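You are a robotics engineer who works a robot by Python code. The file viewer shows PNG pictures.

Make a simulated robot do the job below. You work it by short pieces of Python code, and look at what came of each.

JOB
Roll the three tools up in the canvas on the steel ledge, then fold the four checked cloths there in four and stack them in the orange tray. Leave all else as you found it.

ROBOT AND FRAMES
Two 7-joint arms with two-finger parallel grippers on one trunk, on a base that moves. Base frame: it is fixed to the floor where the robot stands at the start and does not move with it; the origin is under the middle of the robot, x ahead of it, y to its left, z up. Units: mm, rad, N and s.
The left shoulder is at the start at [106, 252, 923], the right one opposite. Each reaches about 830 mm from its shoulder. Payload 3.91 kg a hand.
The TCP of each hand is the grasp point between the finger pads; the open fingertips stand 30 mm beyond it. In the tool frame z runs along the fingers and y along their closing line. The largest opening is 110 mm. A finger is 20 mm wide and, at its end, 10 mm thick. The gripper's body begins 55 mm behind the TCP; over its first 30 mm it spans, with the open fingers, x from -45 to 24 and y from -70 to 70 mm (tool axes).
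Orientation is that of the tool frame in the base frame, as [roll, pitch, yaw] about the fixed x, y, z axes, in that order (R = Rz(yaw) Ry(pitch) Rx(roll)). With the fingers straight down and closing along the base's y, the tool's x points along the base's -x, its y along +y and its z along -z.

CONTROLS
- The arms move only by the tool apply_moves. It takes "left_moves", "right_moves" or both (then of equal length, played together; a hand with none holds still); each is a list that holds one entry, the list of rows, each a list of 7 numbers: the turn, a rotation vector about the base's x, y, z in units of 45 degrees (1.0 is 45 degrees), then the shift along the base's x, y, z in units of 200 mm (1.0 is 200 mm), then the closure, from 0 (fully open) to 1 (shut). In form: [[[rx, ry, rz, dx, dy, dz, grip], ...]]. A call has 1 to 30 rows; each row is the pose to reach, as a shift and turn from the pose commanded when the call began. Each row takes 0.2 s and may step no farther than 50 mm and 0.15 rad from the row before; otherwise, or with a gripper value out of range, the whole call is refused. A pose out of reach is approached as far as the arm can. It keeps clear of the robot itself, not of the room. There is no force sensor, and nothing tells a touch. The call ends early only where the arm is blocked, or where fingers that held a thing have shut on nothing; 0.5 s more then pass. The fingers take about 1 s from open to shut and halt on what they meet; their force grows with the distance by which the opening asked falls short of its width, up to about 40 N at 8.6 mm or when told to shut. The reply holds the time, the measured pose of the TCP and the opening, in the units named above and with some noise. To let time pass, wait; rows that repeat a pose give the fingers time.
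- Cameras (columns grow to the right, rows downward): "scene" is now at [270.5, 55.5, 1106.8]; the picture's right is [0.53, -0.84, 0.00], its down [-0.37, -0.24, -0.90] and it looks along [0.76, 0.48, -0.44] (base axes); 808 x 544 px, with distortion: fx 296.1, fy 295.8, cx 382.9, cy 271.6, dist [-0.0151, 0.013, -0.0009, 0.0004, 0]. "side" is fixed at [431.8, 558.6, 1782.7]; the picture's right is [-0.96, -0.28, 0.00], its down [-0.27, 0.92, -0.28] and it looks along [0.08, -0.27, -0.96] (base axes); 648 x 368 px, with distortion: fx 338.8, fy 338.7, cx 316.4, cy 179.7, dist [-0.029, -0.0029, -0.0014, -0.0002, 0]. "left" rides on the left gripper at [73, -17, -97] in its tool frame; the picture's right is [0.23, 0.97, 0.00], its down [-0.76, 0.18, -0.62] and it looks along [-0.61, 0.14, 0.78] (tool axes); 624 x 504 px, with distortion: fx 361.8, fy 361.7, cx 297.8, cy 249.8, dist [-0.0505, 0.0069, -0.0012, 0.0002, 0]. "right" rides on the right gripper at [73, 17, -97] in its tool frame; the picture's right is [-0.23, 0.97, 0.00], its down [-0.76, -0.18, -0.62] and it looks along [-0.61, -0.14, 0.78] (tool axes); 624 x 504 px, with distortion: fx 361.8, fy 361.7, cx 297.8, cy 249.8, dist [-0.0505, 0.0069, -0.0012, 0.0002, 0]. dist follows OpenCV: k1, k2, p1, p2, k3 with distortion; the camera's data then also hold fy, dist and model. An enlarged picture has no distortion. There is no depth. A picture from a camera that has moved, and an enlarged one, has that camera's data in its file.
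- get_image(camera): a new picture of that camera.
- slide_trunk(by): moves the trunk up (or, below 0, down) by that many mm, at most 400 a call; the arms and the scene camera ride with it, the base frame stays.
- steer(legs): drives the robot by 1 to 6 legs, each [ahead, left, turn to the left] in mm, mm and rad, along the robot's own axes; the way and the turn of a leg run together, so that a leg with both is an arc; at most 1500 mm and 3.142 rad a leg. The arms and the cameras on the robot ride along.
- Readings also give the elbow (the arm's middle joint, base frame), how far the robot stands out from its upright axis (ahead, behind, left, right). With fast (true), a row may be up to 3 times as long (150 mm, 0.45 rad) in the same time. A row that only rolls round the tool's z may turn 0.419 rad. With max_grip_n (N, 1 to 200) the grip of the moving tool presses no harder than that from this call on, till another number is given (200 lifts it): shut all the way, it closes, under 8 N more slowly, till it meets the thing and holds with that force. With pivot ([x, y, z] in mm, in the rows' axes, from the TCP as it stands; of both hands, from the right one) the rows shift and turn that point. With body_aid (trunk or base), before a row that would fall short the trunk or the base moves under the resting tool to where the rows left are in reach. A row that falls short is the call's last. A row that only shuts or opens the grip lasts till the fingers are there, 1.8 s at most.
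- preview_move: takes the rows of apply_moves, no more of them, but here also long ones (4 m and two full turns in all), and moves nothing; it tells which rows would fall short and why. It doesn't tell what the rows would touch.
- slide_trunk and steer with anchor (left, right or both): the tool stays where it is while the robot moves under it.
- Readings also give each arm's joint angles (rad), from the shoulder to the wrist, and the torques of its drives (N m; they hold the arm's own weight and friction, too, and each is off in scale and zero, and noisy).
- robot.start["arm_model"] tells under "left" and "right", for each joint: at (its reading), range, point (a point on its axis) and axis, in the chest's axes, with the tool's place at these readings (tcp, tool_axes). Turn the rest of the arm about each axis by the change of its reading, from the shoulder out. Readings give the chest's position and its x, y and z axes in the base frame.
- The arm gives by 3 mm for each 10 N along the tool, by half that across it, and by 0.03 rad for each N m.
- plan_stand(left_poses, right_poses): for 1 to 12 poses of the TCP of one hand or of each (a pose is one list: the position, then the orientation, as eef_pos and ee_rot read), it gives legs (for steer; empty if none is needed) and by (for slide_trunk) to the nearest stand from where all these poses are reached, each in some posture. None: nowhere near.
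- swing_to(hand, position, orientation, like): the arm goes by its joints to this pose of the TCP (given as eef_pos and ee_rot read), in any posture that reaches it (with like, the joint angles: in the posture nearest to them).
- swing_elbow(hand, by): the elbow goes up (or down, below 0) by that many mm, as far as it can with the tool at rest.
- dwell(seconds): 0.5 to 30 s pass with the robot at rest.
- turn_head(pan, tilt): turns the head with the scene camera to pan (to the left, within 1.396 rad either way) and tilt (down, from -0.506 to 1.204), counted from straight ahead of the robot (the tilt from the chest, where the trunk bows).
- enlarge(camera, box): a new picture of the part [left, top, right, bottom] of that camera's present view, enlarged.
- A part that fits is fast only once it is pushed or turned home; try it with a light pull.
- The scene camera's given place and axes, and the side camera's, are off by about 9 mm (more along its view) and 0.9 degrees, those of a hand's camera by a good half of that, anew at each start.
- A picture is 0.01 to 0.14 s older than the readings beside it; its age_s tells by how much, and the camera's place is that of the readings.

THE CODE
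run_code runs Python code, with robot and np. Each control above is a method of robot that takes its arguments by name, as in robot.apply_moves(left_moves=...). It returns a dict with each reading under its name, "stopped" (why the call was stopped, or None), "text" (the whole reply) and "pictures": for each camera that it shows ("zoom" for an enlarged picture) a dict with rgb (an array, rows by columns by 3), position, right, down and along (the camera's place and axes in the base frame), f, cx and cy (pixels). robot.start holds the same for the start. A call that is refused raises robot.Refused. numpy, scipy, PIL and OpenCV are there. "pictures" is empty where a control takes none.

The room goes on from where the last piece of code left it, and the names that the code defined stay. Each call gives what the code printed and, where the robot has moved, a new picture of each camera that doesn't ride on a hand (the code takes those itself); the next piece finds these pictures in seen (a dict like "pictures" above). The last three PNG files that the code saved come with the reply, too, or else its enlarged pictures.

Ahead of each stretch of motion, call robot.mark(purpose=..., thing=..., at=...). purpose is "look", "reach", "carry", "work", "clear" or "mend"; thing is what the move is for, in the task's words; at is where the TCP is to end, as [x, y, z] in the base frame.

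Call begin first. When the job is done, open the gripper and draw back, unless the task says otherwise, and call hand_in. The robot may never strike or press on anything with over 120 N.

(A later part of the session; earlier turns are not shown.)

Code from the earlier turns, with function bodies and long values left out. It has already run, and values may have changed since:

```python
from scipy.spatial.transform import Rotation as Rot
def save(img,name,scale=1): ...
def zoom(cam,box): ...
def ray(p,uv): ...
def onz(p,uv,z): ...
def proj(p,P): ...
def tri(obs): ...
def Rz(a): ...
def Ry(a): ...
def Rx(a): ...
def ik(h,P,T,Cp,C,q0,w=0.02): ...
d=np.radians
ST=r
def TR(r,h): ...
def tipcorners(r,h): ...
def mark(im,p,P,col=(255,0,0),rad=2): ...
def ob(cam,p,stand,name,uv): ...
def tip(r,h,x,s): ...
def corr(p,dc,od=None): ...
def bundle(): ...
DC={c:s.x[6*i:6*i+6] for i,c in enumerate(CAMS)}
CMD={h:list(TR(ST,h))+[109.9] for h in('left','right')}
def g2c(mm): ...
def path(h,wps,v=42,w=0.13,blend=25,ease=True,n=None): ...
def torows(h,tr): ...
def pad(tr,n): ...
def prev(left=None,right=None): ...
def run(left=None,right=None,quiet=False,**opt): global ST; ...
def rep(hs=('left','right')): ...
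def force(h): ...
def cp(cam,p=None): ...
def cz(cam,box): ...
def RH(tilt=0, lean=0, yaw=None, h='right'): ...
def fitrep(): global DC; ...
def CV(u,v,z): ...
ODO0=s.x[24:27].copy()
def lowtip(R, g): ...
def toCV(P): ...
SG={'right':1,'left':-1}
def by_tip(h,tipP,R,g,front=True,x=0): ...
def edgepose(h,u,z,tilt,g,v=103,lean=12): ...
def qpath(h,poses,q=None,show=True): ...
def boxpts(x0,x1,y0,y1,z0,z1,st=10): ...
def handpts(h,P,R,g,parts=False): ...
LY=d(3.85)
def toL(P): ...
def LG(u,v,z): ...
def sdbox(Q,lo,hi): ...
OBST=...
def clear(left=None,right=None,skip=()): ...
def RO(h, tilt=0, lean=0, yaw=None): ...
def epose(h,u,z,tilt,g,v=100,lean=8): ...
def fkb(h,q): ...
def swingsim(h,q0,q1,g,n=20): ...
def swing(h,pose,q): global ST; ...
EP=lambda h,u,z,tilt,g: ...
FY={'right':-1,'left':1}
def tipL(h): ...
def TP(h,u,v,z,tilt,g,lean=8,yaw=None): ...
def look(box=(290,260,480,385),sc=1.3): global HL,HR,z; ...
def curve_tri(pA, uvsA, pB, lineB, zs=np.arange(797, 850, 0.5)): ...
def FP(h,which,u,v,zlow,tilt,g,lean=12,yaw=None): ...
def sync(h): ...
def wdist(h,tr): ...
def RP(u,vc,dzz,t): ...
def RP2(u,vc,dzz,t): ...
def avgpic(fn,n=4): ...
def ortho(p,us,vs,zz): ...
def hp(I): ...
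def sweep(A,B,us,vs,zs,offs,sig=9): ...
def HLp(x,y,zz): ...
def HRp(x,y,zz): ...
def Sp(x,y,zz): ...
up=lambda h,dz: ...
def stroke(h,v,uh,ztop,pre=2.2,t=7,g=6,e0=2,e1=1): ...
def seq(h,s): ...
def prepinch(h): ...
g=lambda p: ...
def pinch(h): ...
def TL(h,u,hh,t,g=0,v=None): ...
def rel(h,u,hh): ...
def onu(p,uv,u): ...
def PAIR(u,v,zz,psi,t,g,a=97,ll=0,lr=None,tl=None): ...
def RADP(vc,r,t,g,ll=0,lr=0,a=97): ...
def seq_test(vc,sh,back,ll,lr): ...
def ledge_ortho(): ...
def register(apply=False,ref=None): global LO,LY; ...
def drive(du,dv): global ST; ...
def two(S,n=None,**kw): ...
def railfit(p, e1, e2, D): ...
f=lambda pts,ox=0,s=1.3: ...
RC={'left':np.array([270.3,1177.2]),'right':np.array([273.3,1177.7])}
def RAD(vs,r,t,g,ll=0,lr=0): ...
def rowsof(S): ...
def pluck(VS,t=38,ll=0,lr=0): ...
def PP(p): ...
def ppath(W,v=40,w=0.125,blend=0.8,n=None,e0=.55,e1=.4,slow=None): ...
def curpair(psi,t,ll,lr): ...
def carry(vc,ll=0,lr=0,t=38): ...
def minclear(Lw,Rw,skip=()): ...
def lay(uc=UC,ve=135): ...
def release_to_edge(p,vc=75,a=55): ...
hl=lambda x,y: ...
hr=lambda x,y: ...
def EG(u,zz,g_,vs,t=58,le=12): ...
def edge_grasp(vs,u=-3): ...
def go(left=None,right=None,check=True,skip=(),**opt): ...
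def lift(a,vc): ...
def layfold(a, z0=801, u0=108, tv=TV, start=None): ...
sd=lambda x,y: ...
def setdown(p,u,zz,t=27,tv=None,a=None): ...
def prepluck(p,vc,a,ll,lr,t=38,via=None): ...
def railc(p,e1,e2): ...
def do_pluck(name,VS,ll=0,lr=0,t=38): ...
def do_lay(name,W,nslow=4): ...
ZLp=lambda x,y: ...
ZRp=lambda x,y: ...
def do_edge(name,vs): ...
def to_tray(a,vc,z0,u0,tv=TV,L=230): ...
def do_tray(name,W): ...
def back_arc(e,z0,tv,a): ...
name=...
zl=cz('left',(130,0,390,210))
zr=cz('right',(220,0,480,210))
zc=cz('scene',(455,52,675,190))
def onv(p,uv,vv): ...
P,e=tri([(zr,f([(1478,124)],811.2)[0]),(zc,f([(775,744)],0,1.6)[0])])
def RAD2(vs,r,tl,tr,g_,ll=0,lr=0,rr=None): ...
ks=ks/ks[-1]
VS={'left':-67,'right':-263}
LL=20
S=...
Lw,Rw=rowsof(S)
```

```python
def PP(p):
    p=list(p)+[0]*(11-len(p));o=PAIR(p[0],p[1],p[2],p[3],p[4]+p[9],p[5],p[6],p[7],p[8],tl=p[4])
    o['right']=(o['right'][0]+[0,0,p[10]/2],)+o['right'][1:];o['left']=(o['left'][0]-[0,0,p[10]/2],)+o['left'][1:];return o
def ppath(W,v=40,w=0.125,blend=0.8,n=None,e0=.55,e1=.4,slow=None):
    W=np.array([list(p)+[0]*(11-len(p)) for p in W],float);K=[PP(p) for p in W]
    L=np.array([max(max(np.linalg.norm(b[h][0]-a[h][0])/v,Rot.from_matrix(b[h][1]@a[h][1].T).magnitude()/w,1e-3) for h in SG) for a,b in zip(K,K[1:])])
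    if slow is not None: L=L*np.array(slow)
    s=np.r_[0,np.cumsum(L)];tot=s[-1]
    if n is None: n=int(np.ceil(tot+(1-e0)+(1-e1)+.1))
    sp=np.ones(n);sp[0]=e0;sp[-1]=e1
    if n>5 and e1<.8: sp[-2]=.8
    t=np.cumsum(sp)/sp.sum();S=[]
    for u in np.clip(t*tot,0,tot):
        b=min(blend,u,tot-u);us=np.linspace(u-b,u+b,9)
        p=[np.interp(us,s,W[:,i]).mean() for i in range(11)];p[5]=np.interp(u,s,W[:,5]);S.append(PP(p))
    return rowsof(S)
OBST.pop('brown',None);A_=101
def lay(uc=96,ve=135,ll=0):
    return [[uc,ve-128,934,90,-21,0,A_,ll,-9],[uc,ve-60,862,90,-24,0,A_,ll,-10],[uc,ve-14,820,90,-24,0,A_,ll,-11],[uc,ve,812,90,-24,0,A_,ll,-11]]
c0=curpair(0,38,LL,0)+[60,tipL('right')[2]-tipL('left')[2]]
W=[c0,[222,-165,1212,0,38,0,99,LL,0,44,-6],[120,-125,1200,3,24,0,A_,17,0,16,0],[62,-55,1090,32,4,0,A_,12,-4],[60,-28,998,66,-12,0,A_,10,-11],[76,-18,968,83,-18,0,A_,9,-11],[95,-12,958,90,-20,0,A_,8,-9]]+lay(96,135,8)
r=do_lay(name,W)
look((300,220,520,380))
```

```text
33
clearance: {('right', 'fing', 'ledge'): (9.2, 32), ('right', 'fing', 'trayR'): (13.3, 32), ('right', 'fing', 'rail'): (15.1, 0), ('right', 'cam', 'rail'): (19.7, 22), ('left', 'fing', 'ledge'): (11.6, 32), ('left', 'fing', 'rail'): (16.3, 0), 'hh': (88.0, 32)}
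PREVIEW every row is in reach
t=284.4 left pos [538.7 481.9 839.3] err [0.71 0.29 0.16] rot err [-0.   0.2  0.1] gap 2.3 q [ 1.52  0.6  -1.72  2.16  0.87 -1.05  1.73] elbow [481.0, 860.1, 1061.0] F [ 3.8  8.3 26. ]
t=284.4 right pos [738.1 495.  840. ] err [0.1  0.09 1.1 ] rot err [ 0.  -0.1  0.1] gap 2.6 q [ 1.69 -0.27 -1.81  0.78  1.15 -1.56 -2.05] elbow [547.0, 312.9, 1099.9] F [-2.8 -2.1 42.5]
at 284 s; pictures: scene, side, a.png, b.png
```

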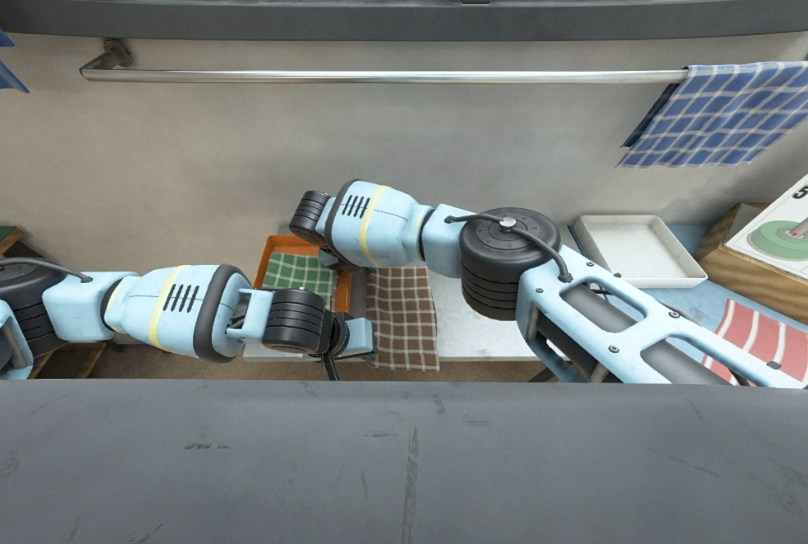

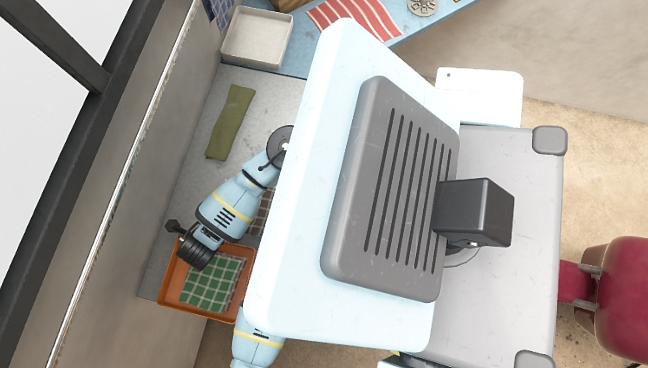

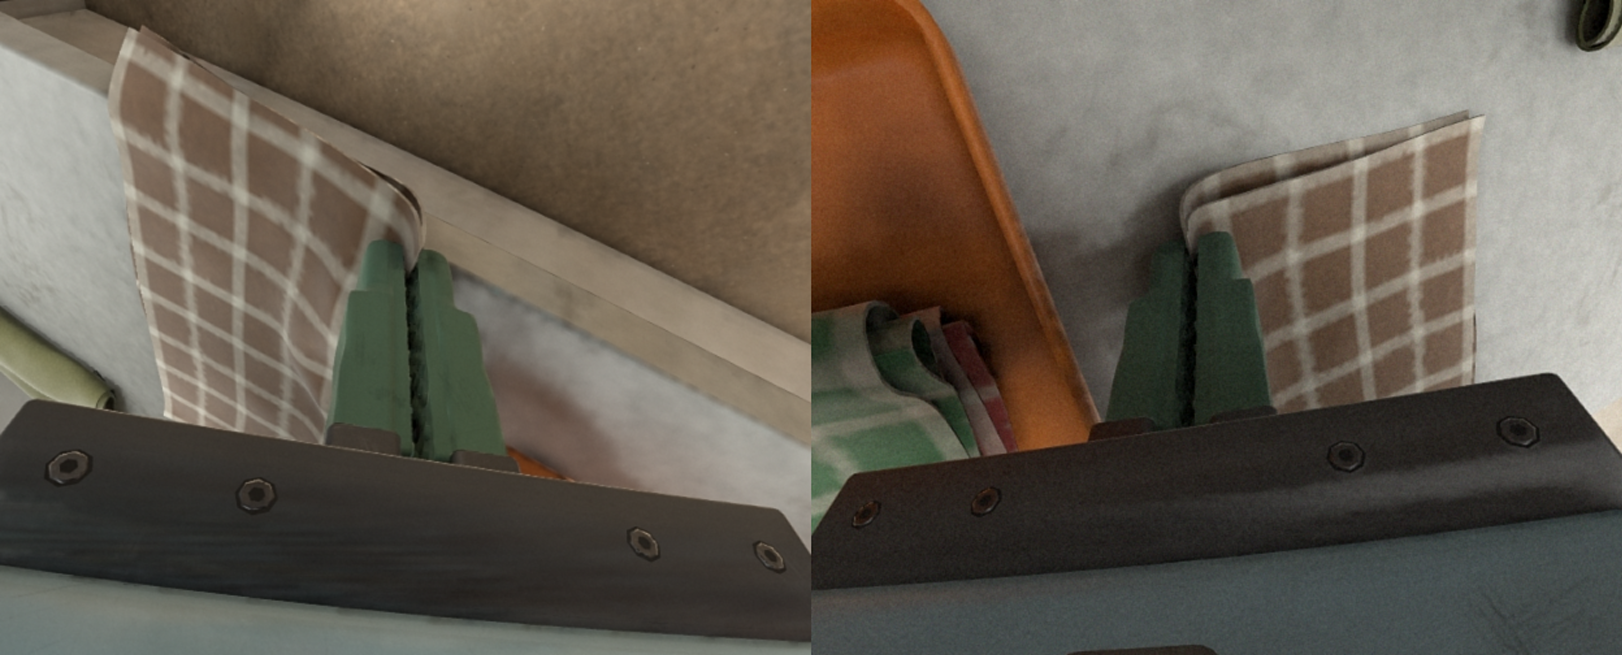

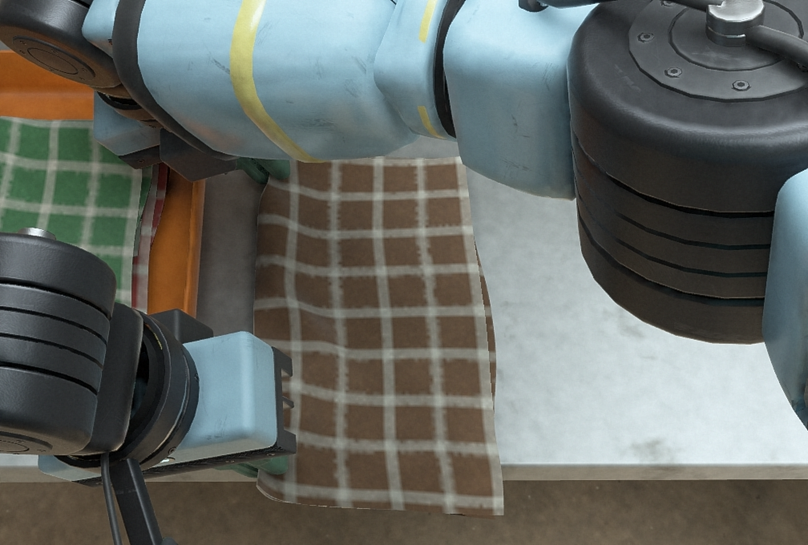

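```python
LAYEND=lay(96,135,8)[-1]
def rel_rows(p):
    r1=list(p);r1[5]=16;r1[2]+=3
    r2=list(p);r2[5]=19;r2[2]+=24;r2[1]+=3
    return rowsof([PP(r1),PP(r2)])
L0,R0=rel_rows(LAYEND)
keep={h:list(CMD[h]) for h in SG};CMD['left']=list(L0[-1]);CMD['right']=list(R0[-1])
RS=lambda u,v,zz,psi,t,g_,le:TP('right',u,v,zz,t,g_,le,LY+d(psi))
LS=lambda u,v,zz,psi,t,g_,le:TP('left',u,v,zz,t,g_,le,LY+d(psi))
R1=path('right',[RS(197,150,878,78,-8,12,-8),RS(204,232,872,52,18,3,-2),RS(208,238,826,48,20,3,0)],n=10,blend=14)
L1=path('left',[LS(-10,140,868,78,-12,24,8),LS(-22,150,872,40,16,34,10)],n=10,blend=14)
CMD['right']=list(R1[-1]);CMD['left']=list(L1[-1])
R2=path('right',[RS(224,238,826,48,20,3,0)],n=3);L2=path('left',[LS(-26,146,862,28,26,36,10)],n=3)
CMD.update(keep)
Lw,Rw=L0+L1+L2,R0+R1+R2;print(wdist('left',Lw),wdist('right',Rw))
if minclear(Lw,Rw)>3 and 'every row' in prev(Lw,Rw)['text']:
    robot.mark(purpose='mend',thing='green checked cloth',at=Rw[-1][0].round().tolist())
    r=run(Lw,Rw)
    look((220,210,390,345))
```

```text
[353. 342. 342. 343. 345. 344. 342. 340. 338. 335. 332. 331. 328. 324.
 322.] [615. 611. 607. 600. 592. 589. 587. 584. 581. 578. 584. 588. 592. 599.
 601.]
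clearance: {('right', 'fing', 'ledge'): (8.9, 0), ('right', 'fing', 'trayR'): (6.5, 0), ('left', 'fing', 'ledge'): (11.3, 0), 'hh': (88.0, 7)}
PREVIEW every row is in reach
t=288.4 left pos [508.5 476.7 888.9] err [ 0.98 -0.3   0.35] rot err [0.1 0.  0.1] gap 35.4 q [ 1.92  0.12 -2.03  2.28  0.9  -1.59  1.16] elbow [558.0, 716.0, 1166.0] F [ 4.1  5.3 34. ]
t=288.4 right pos [758.6 579.6 854.5] err [ 0.38 -0.25  0.31] rot err [-0.   0.  -0.1] gap 4.1 q [ 1.61 -0.13 -1.51  0.91  1.16 -1.11 -1.35] elbow [556.0, 269.8, 1080.0] F [12.1  6.2 29.3]
at 289 s; pictures: scene, side, a.png, b.png
```

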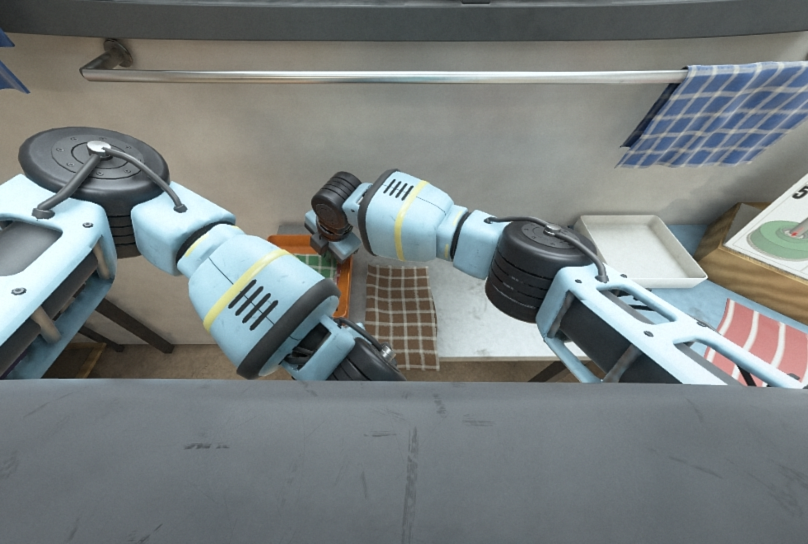

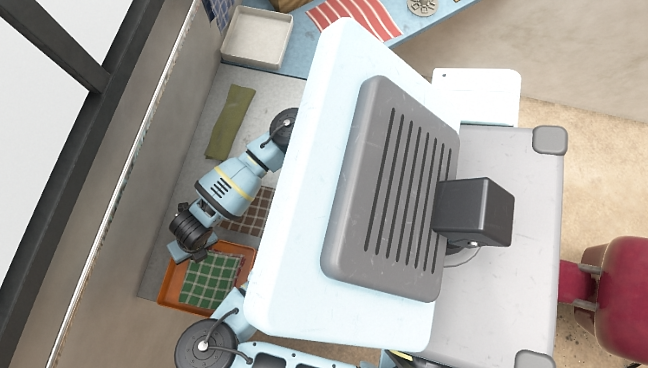

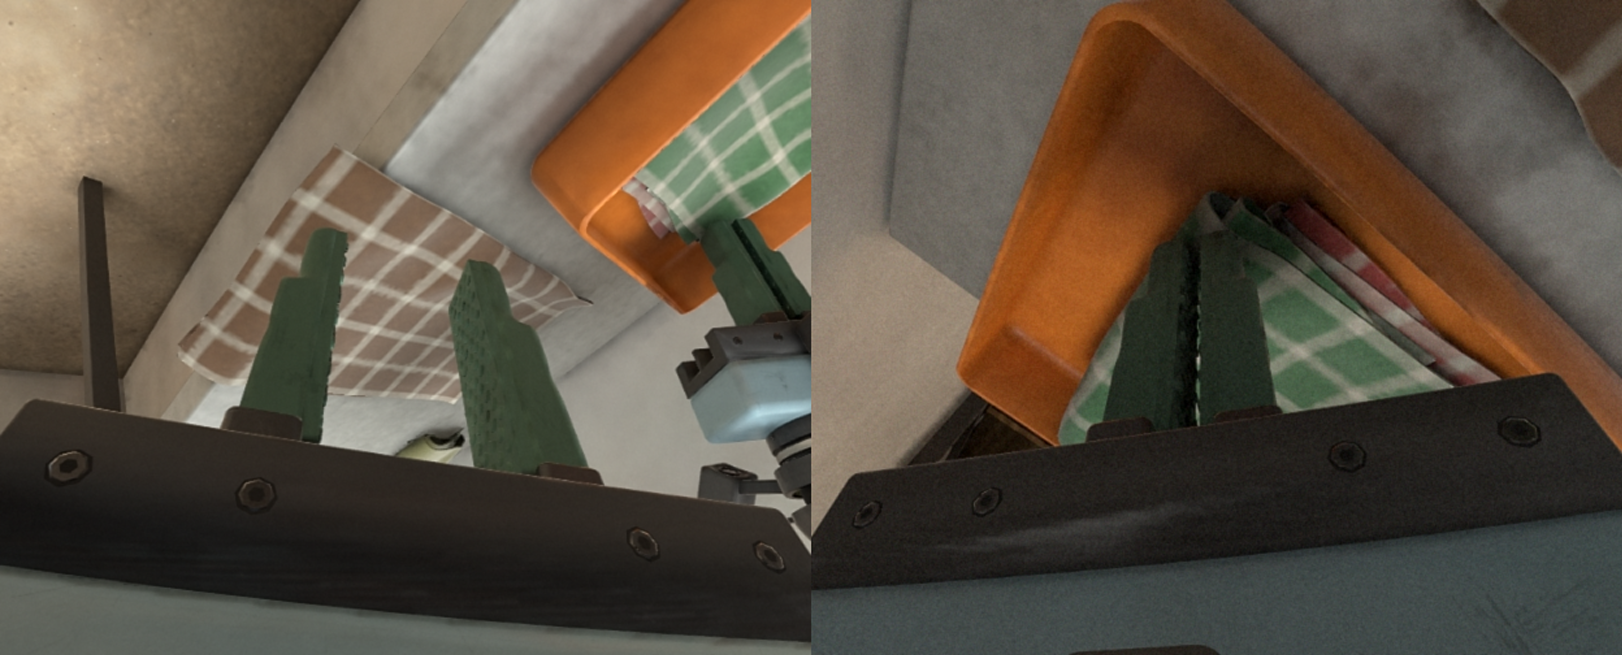

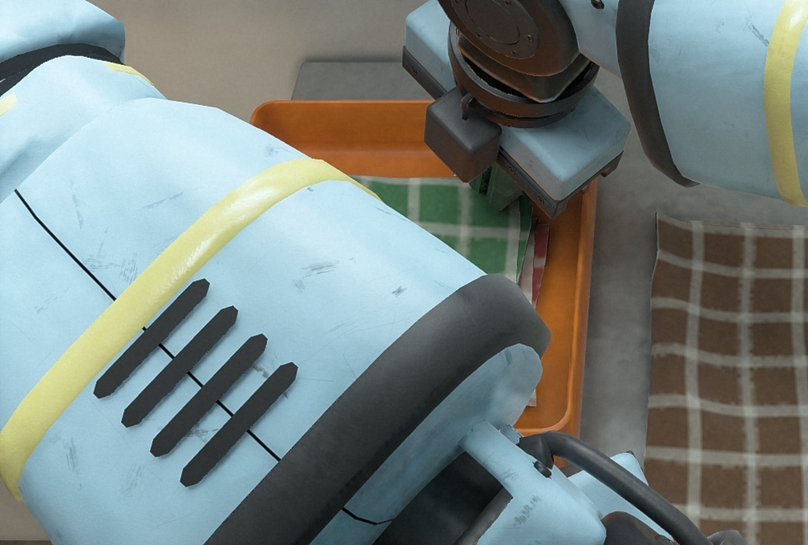

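```python
zs_=corr(zoom('side',(170,230,260,320)),DC['side'],ODO0);save(g(zs_),'a.png',2.4)
zr=cz('right',(260,120,560,330));save(g(zr),'b.png',2)
print(HRp(1437,364,810))
for n,P in (('red top R',LG(82,209,808)),('green top R old',LG(92,219,815)),('green under',LG(131,219,810)),('tray NR',LG(66,181,840))): print(n,(proj(zs_,P)[0]*2.4).round(0))
```

```text
[139. 218. 810.]
red top R [1116.  258.]
green top R old [1068.  283.]
green under [941. 253.]
tray NR [1176.  164.]
at 289 s; pictures: a.png, b.png
```

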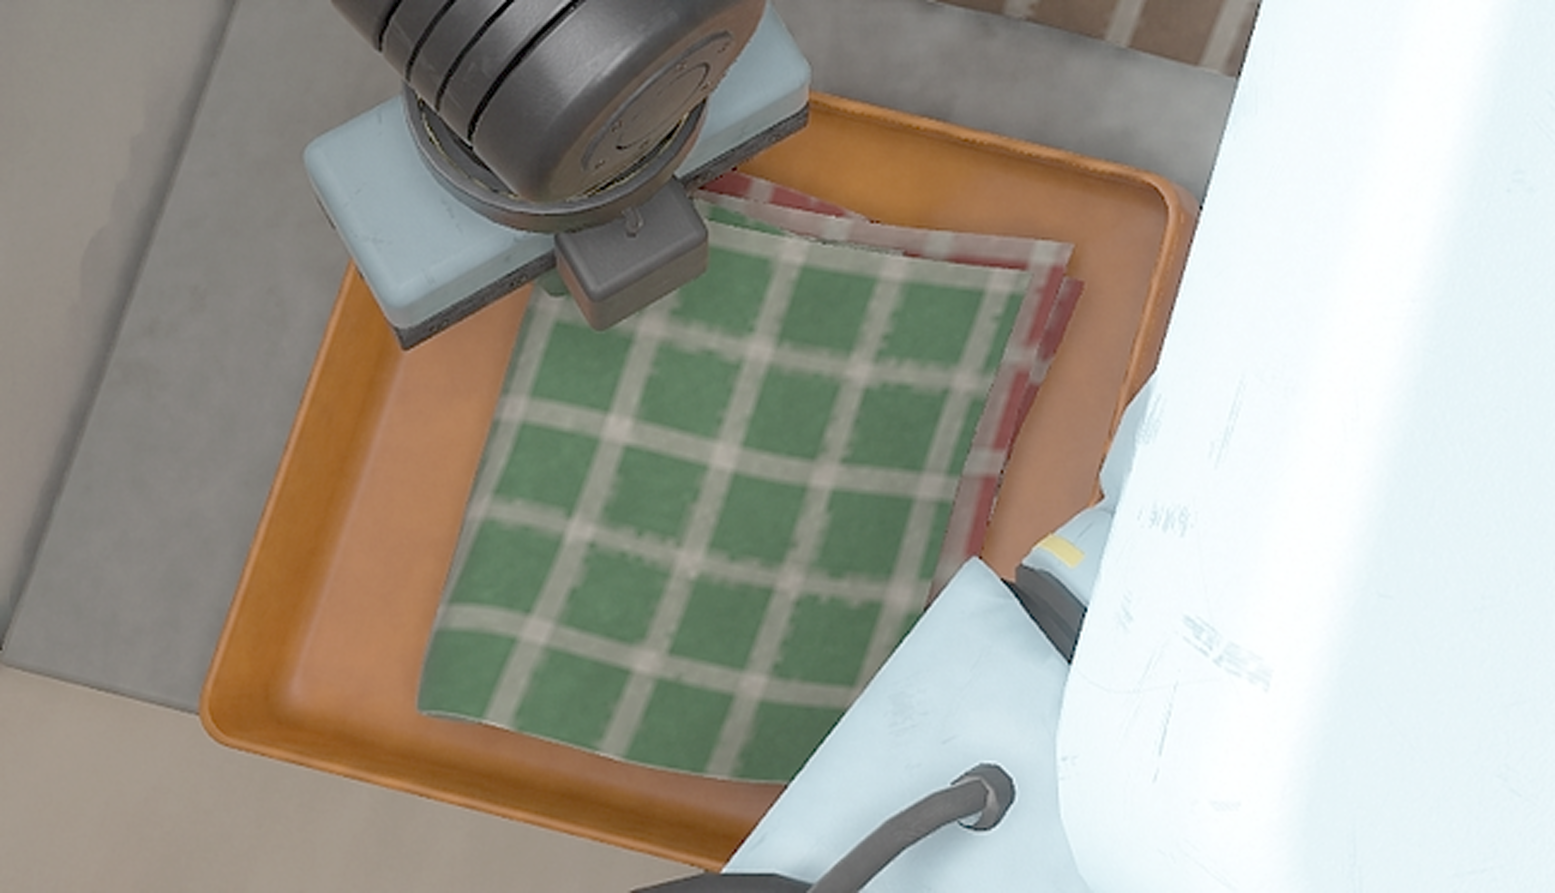

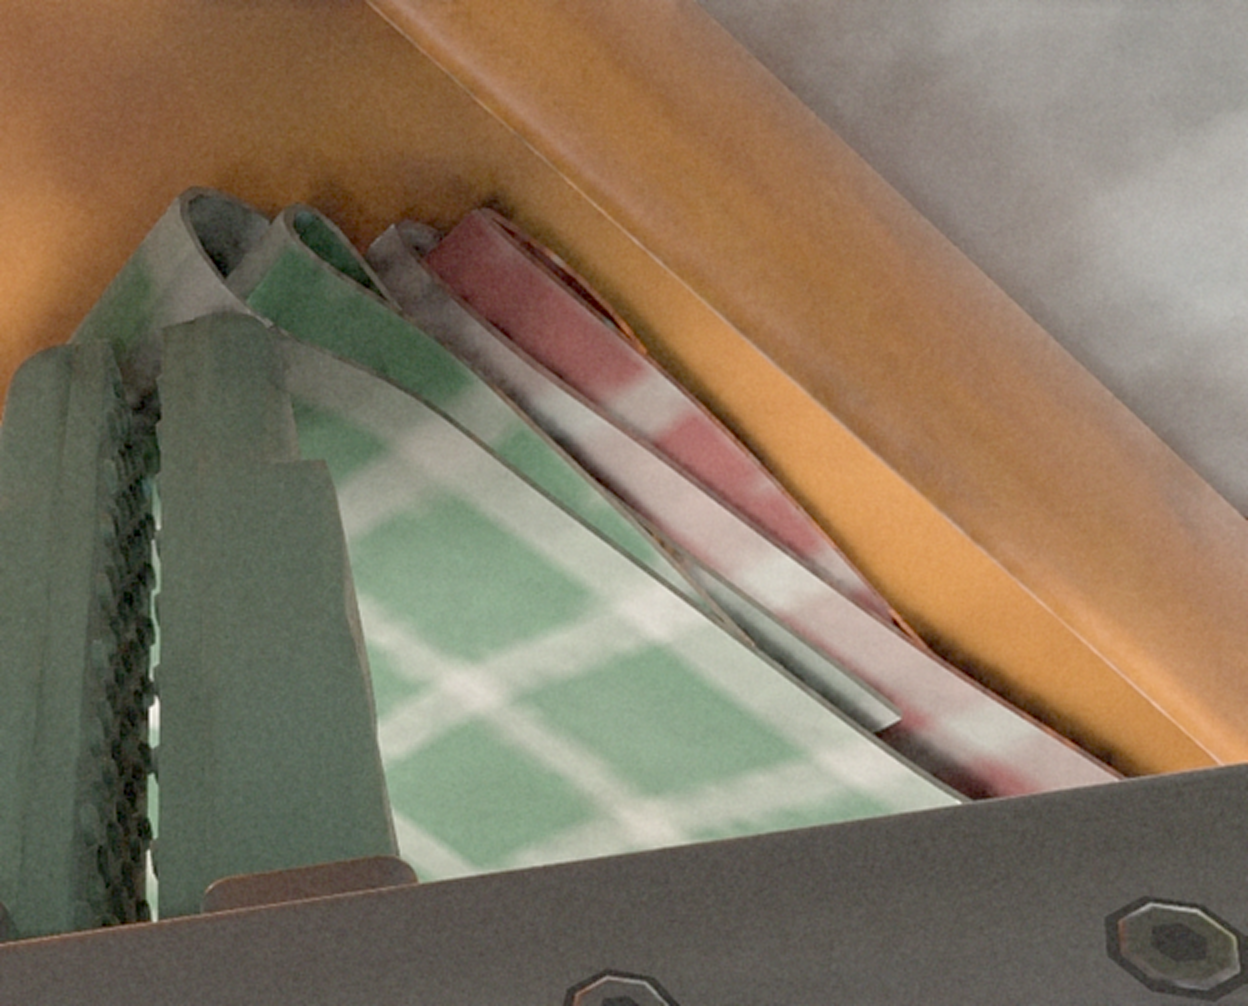

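```python
sdz=lambda x,y,zz:toL(onz(zs_,(x/2.4,y/2.4),zz))[0].round(1)
print('red A',sdz(1074,243,808),'red B',sdz(1083,282,806),'green top',sdz(1031,270,813),'under',sdz(908,254,810),'tray NR',sdz(1172,182,840),'fold',sdz(500,405,832),sdz(420,712,846))
def EDGEP(h,ue,v,zlow,t,g_,le):
    """rear finger's rear tip edge at (ue,v), its lowest corner at absolute zlow"""
    R=RO(h,t,le);y=-FY[h]*(g_/2+10);P=LG(ue,v,0)-R@np.array([0,y,30])
    low=min((P+R@np.array([x,y,30]))[2] for x in(-10,10));return (P+[0,0,zlow-low],R,g_)
Rw=path('right',[RS(220,232,862,44,20,3,0),RS(135,210,868,8,24,3,4),EDGEP('right',96,217,835,25,3,4),EDGEP('right',96,217,818,25,3,4)],n=13,blend=15)
Lw=path('left',[LS(10,265,905,15,24,20,12),LS(130,335,905,0,14,6,15),LS(214,268,880,0,8,3,16),LS(216,258,856,0,8,3,16)],n=13,blend=25)
print(wdist('left',Lw),wdist('right',Rw))
if minclear(Lw,Rw)>8:
    robot.mark(purpose='mend',thing='green checked cloth',at=Rw[-1][0].round().tolist())
    r=go(Lw,Rw,check=False)
    look((220,210,390,345))
```

```text
red A [ 95.  207.6 808. ] red B [ 89.8 217.6 806. ] green top [103.8 217.7 813. ] under [140.2 221.2 810. ] tray NR [ 65.9 186.  840. ] fold [232.7 285.4 832. ] [222.6 364.3 846. ]
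[307. 283. 265. 255. 271. 303. 340. 379. 416. 450. 485. 506. 511.] [595. 584. 571. 559. 546. 535. 524. 513. 503. 495. 492. 494. 497.]
clearance: {('right', 'fing', 'trayR'): (18.7, 10), ('right', 'fing', 'trayN'): (13.6, 12), 'hh': (20.7, 10)}
PREVIEW every row is in reach
t=291.6 left pos [752.2 615.2 884.5] err [ 1.51 -0.12 -0.06] rot err [ 0.  -0.1 -0. ] gap 4.1 q [ 2.01  0.56 -2.05  1.49  1.76 -0.83 -0.73] elbow [514.0, 854.0, 1192.0] F [-0.7  4.5 30. ]
t=291.6 right pos [636.5 555.9 850.8] err [ 0.33 -0.27  0.18] rot err [-0.1 -0.3 -0.1] gap 4.1 q [ 1.51 -0.01 -1.61  1.56  0.69 -1.48  0.02] elbow [550.9, 230.1, 1045.0] F [ 8.8  3.6 29.7]
at 292 s; pictures: scene, side, a.png, b.png
```

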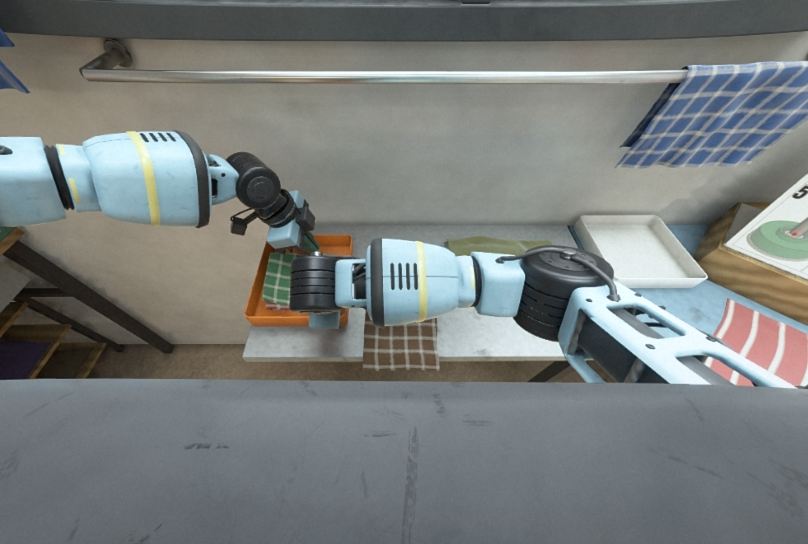

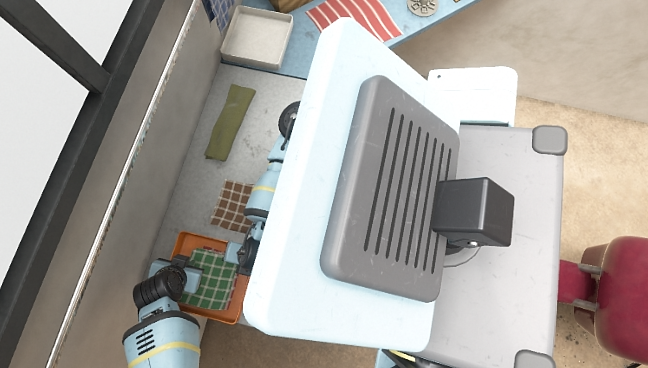

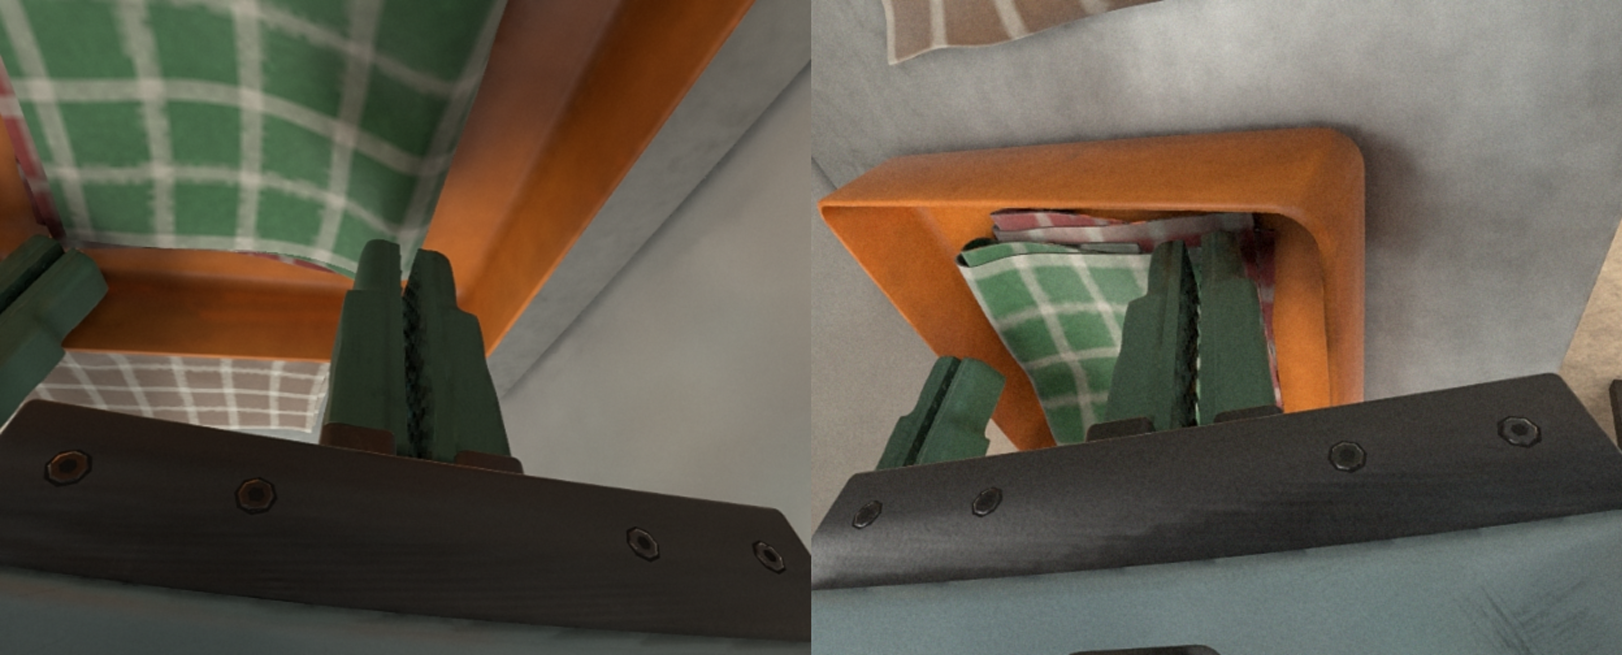

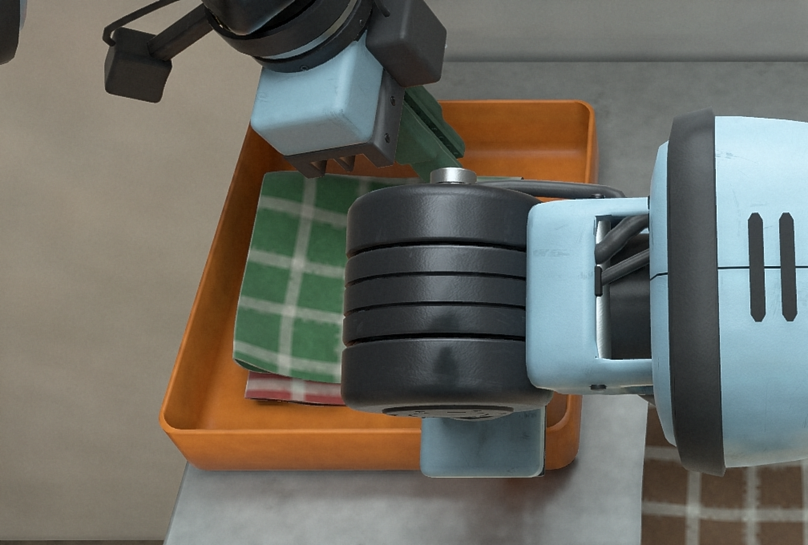

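```python
print('red A',HRp(1253,213,808),'red B',HRp(1276,228,806),'under',HRp(1139,245,810),'green top',HLp(66,243,813))
P,e=tri([hr(958,262),hl(400,283)]);print('green fold R',toL(P).round(1),e)
Rw=[EDGEP('right',97,216,810,25,3,4),EDGEP('right',97,216,803,25,3,4)]+[EDGEP('right',97,216,803,25,3,4)]*4
Lw=[LS(216,256,845,0,8,3,16),LS(216,255,833,0,8,3,16),LS(218,255,829,0,8,3,16),LS(224,255,829,0,8,3,16),LS(231,255,829,0,8,3,16),LS(235,255,829,0,8,3,16)]
robot.mark(purpose='mend',thing='green checked cloth',at=Lw[-1][0].round().tolist())
r=go(Lw,Rw)
look((220,210,390,345))
zs_=corr(zoom('side',(170,230,260,320)),DC['side'],ODO0);save(g(zs_),'b.png',2.4)
```

```text
red A [ 93. 205. 808.] red B [ 87. 212. 806.] under [140. 219. 810.] green top [100. 210. 813.]
green fold R [[229.2 221.2 827. ]] [1.0351528528285696, 1.0351528528287104]
clearance: {('right', 'fing', 'ledge'): (6.0, 1), ('right', 'fing', 'trayR'): (17.0, 1), ('right', 'fing', 'trayN'): (9.1, 1), 'hh': (19.3, 1)}
PREVIEW every row is in reach
t=293.3 left pos [770.6 613.4 857.4] err [ 0.76 -0.2  -0.16] rot err [ 0.   0.3 -0.1] gap 4.1 q [ 1.93  0.51 -2.01  1.35  1.78 -0.84 -0.82] elbow [522.1, 837.0, 1167.0] F [-1.2  4.7 30.7]
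t=293.3 right pos [637.7 555.1 838. ] err [ 0.46 -0.14  2.38] rot err [ 0.  -0.4  0.1] gap 3.8 q [ 1.49 -0.01 -1.62  1.54  0.68 -1.45  0.01] elbow [547.9, 229.9, 1038.9] F [ 6.6  1.9 24.6]
at 293 s; pictures: scene, side, a.png, b.png
```

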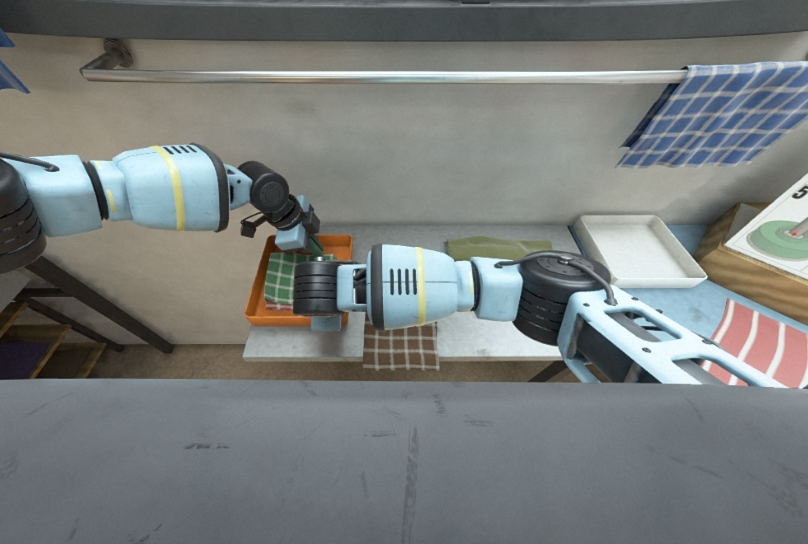

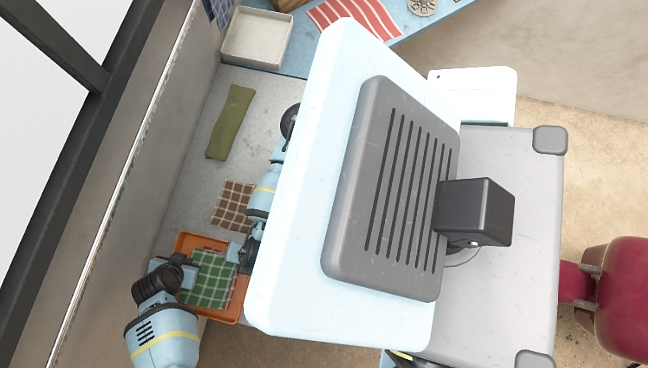

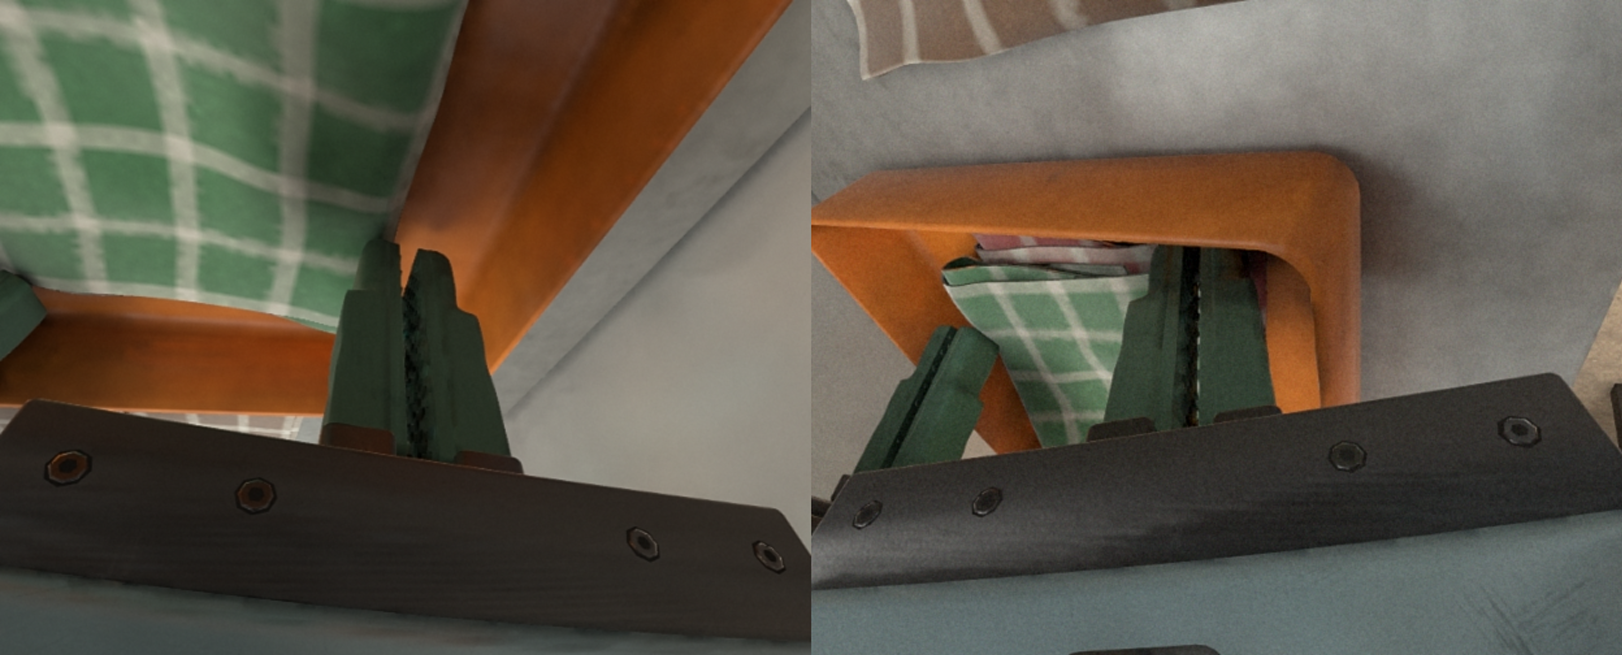

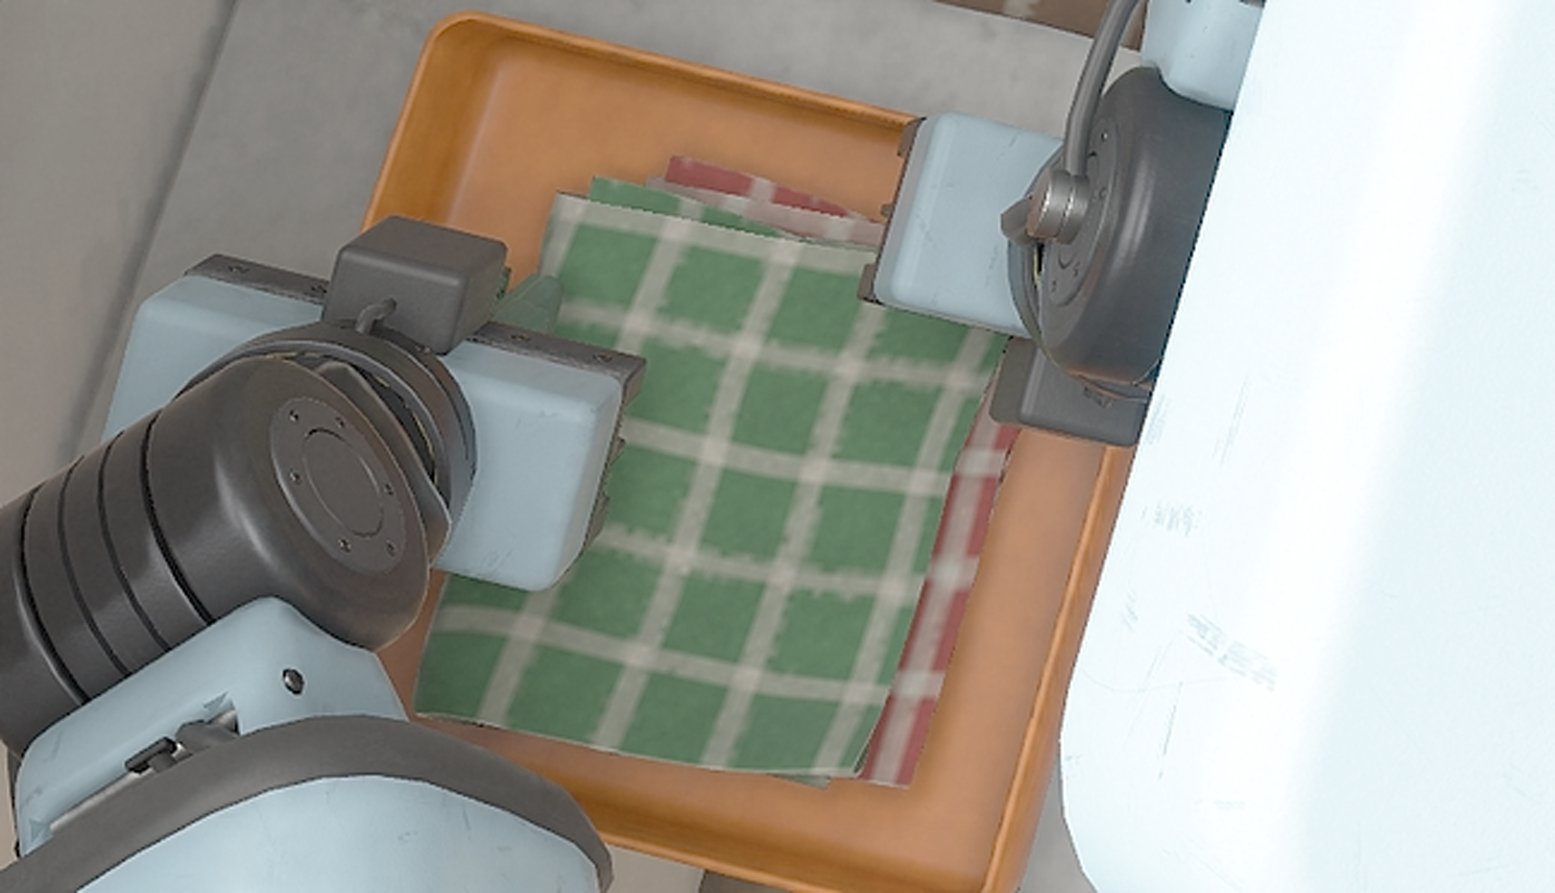

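```python
look((220,210,390,345))
```

```text
at 293 s; pictures: a.png, b.png
```

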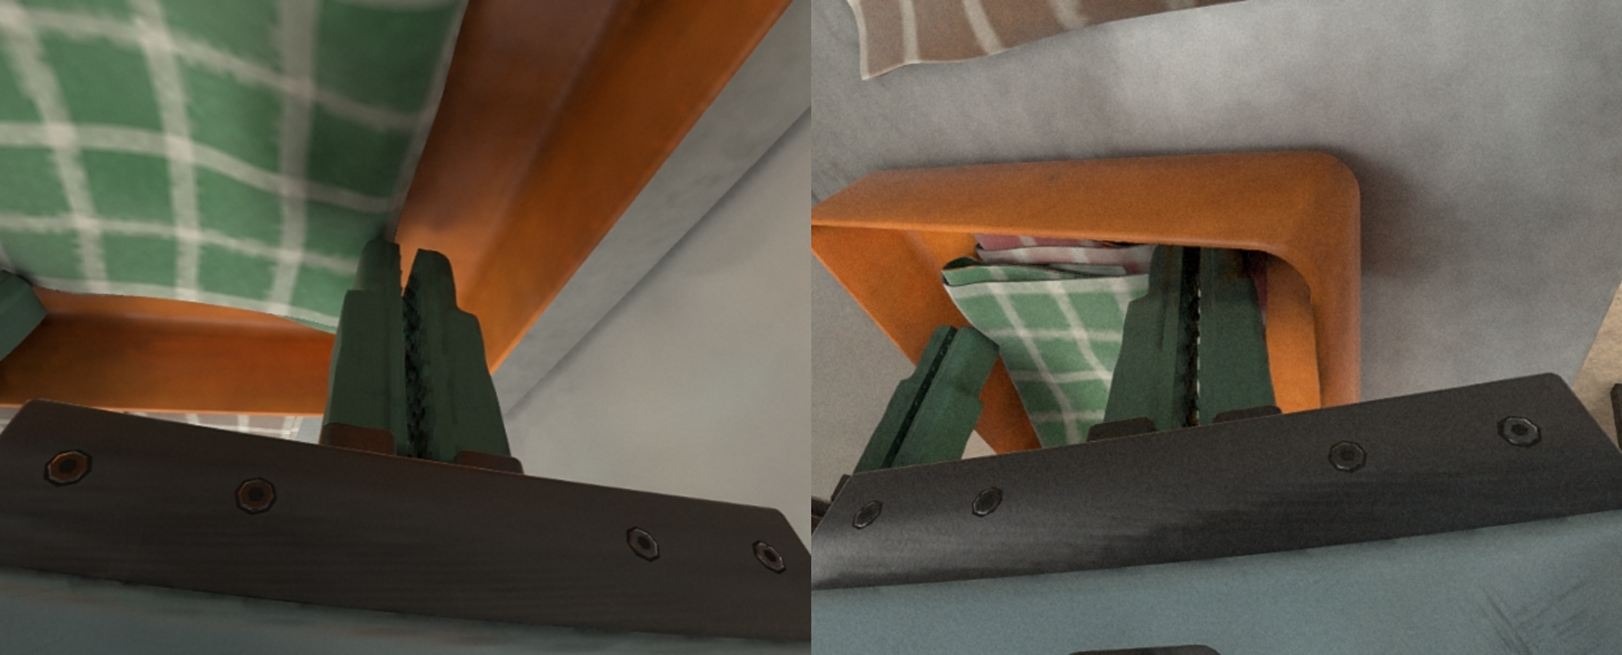

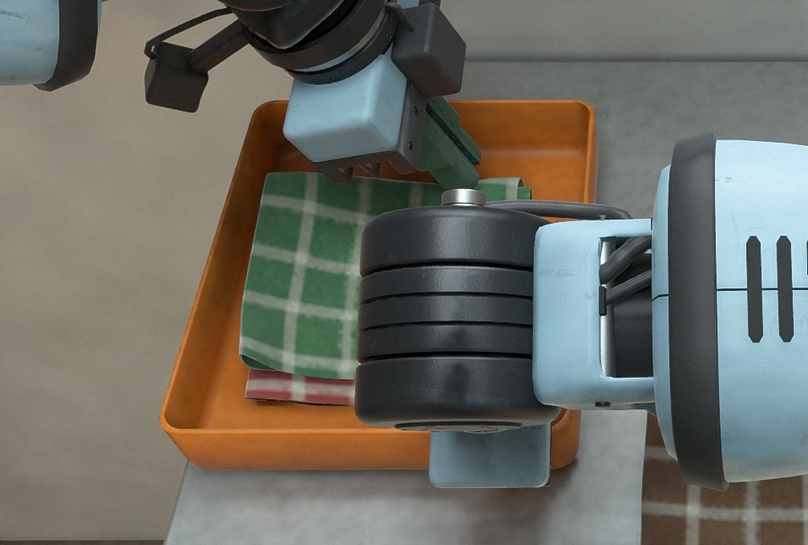

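```python
zr=cz('right',(80,150,380,370));save(g(zr) if 'g' in globals() and callable(g) else zr['rgb'],'c.png')
print(tipL('left'),tipL('right'))
```

```text
[235. 255. 829.] [107.42 216.   808.49]
at 293 s; pictures: c.png
```

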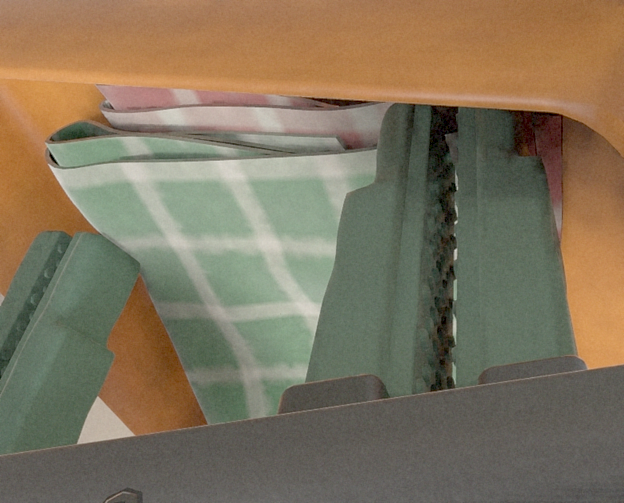

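```python
zl=cz('left',(0,130,160,260));save(g(zl),'c.png')
zs=corr(zoom('side',(300,100,420,200)),DC['side'],ODO0);save(zs['rgb'],'d.png')
zr=cz('right',(230,170,330,250));save(g(zr),'e.png')
```

```text
at 293 s; pictures: c.png, d.png, e.png
```

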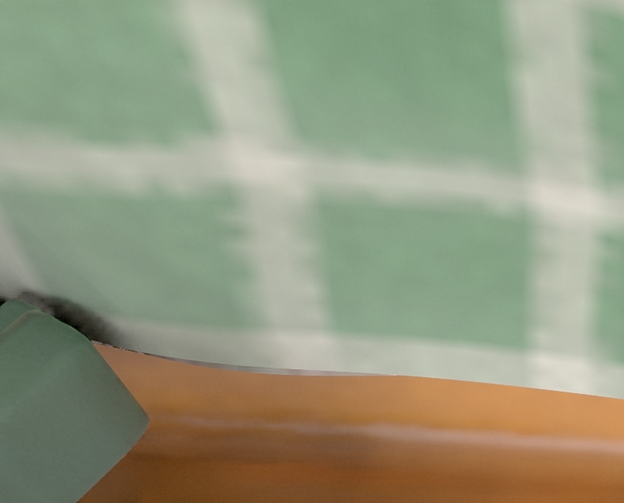

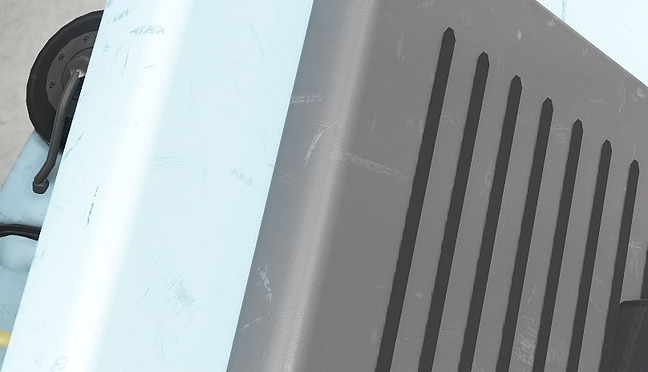

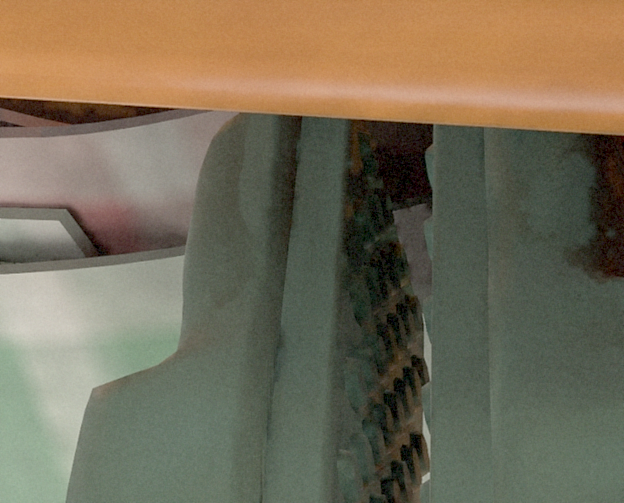

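```python
for nm,uv in (('gap corner',(396,210)),('mid corner',(65,207)),('top edge',(180,250)),('top edge2',(0,268)),('red top edge',(200,113))):
    print(nm,[toL(onz(zr,uv,zz))[0].round(1) for zz in (806,809,812)])
for nm,uv in (('near edge',(130,352)),('near edge',(400,376)),('near edge',(620,397)),('right hem',(0,215))):
    print(nm,[toL(onz(zl,uv,zz))[0].round(1) for zz in (809,814,820)])
P,R,g_=CMD['right']
for y in (-11.5,-1.5,1.5,11.5):
    print(y,[toL(P+R@np.array([x,y,30]))[0].round(1) for x in(-10,10)])
print(toL(TR(ST,'right')[0])-toL(P))
zr2=cz('right',(90,160,300,260));save(g(zr2),'c.png',2)
```

```text
gap corner [array([114.2, 218. , 806. ]), array([112.1, 215.5, 809. ]), array([110.1, 213.1, 812. ])]
mid corner [array([143.5, 220.3, 806. ]), array([140.6, 217.8, 809. ]), array([137.7, 215.3, 812. ])]
top edge [array([134.2, 223.5, 806. ]), array([131.5, 220.9, 809. ]), array([128.9, 218.3, 812. ])]
top edge2 [array([152.7, 227.1, 806. ]), array([149.5, 224.4, 809. ]), array([146.4, 221.8, 812. ])]
red top edge [array([127.9, 210.7, 806. ]), array([125.4, 208.5, 809. ]), array([123. , 206.2, 812. ])]
near edge [array([116. , 206.8, 809. ]), array([119.8, 213.6, 814. ]), array([124.3, 221.8, 820. ])]
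near edge [array([146.5, 206.1, 809. ]), array([148.9, 213. , 814. ]), array([151.7, 221.3, 820. ])]
near edge [array([173.4, 205.3, 809. ]), array([174.6, 212.2, 814. ]), array([176. , 220.5, 820. ])]
right hem [array([111.2, 230.2, 809. ]), array([115.2, 236. , 814. ]), array([120., 243., 820.])]
-11.5 [array([117.6, 226. , 814. ]), array([118.1, 206. , 812.7])]
-1.5 [array([108.5, 226. , 809.8]), array([109.1, 206. , 808.5])]
1.5 [array([105.8, 226. , 808.5]), array([106.4, 206. , 807.2])]
11.5 [array([ 96.7, 226. , 804.3]), array([ 97.3, 206. , 803. ])]
[[ 0.45 -0.17  2.38]]
at 293 s; pictures: c.png
```

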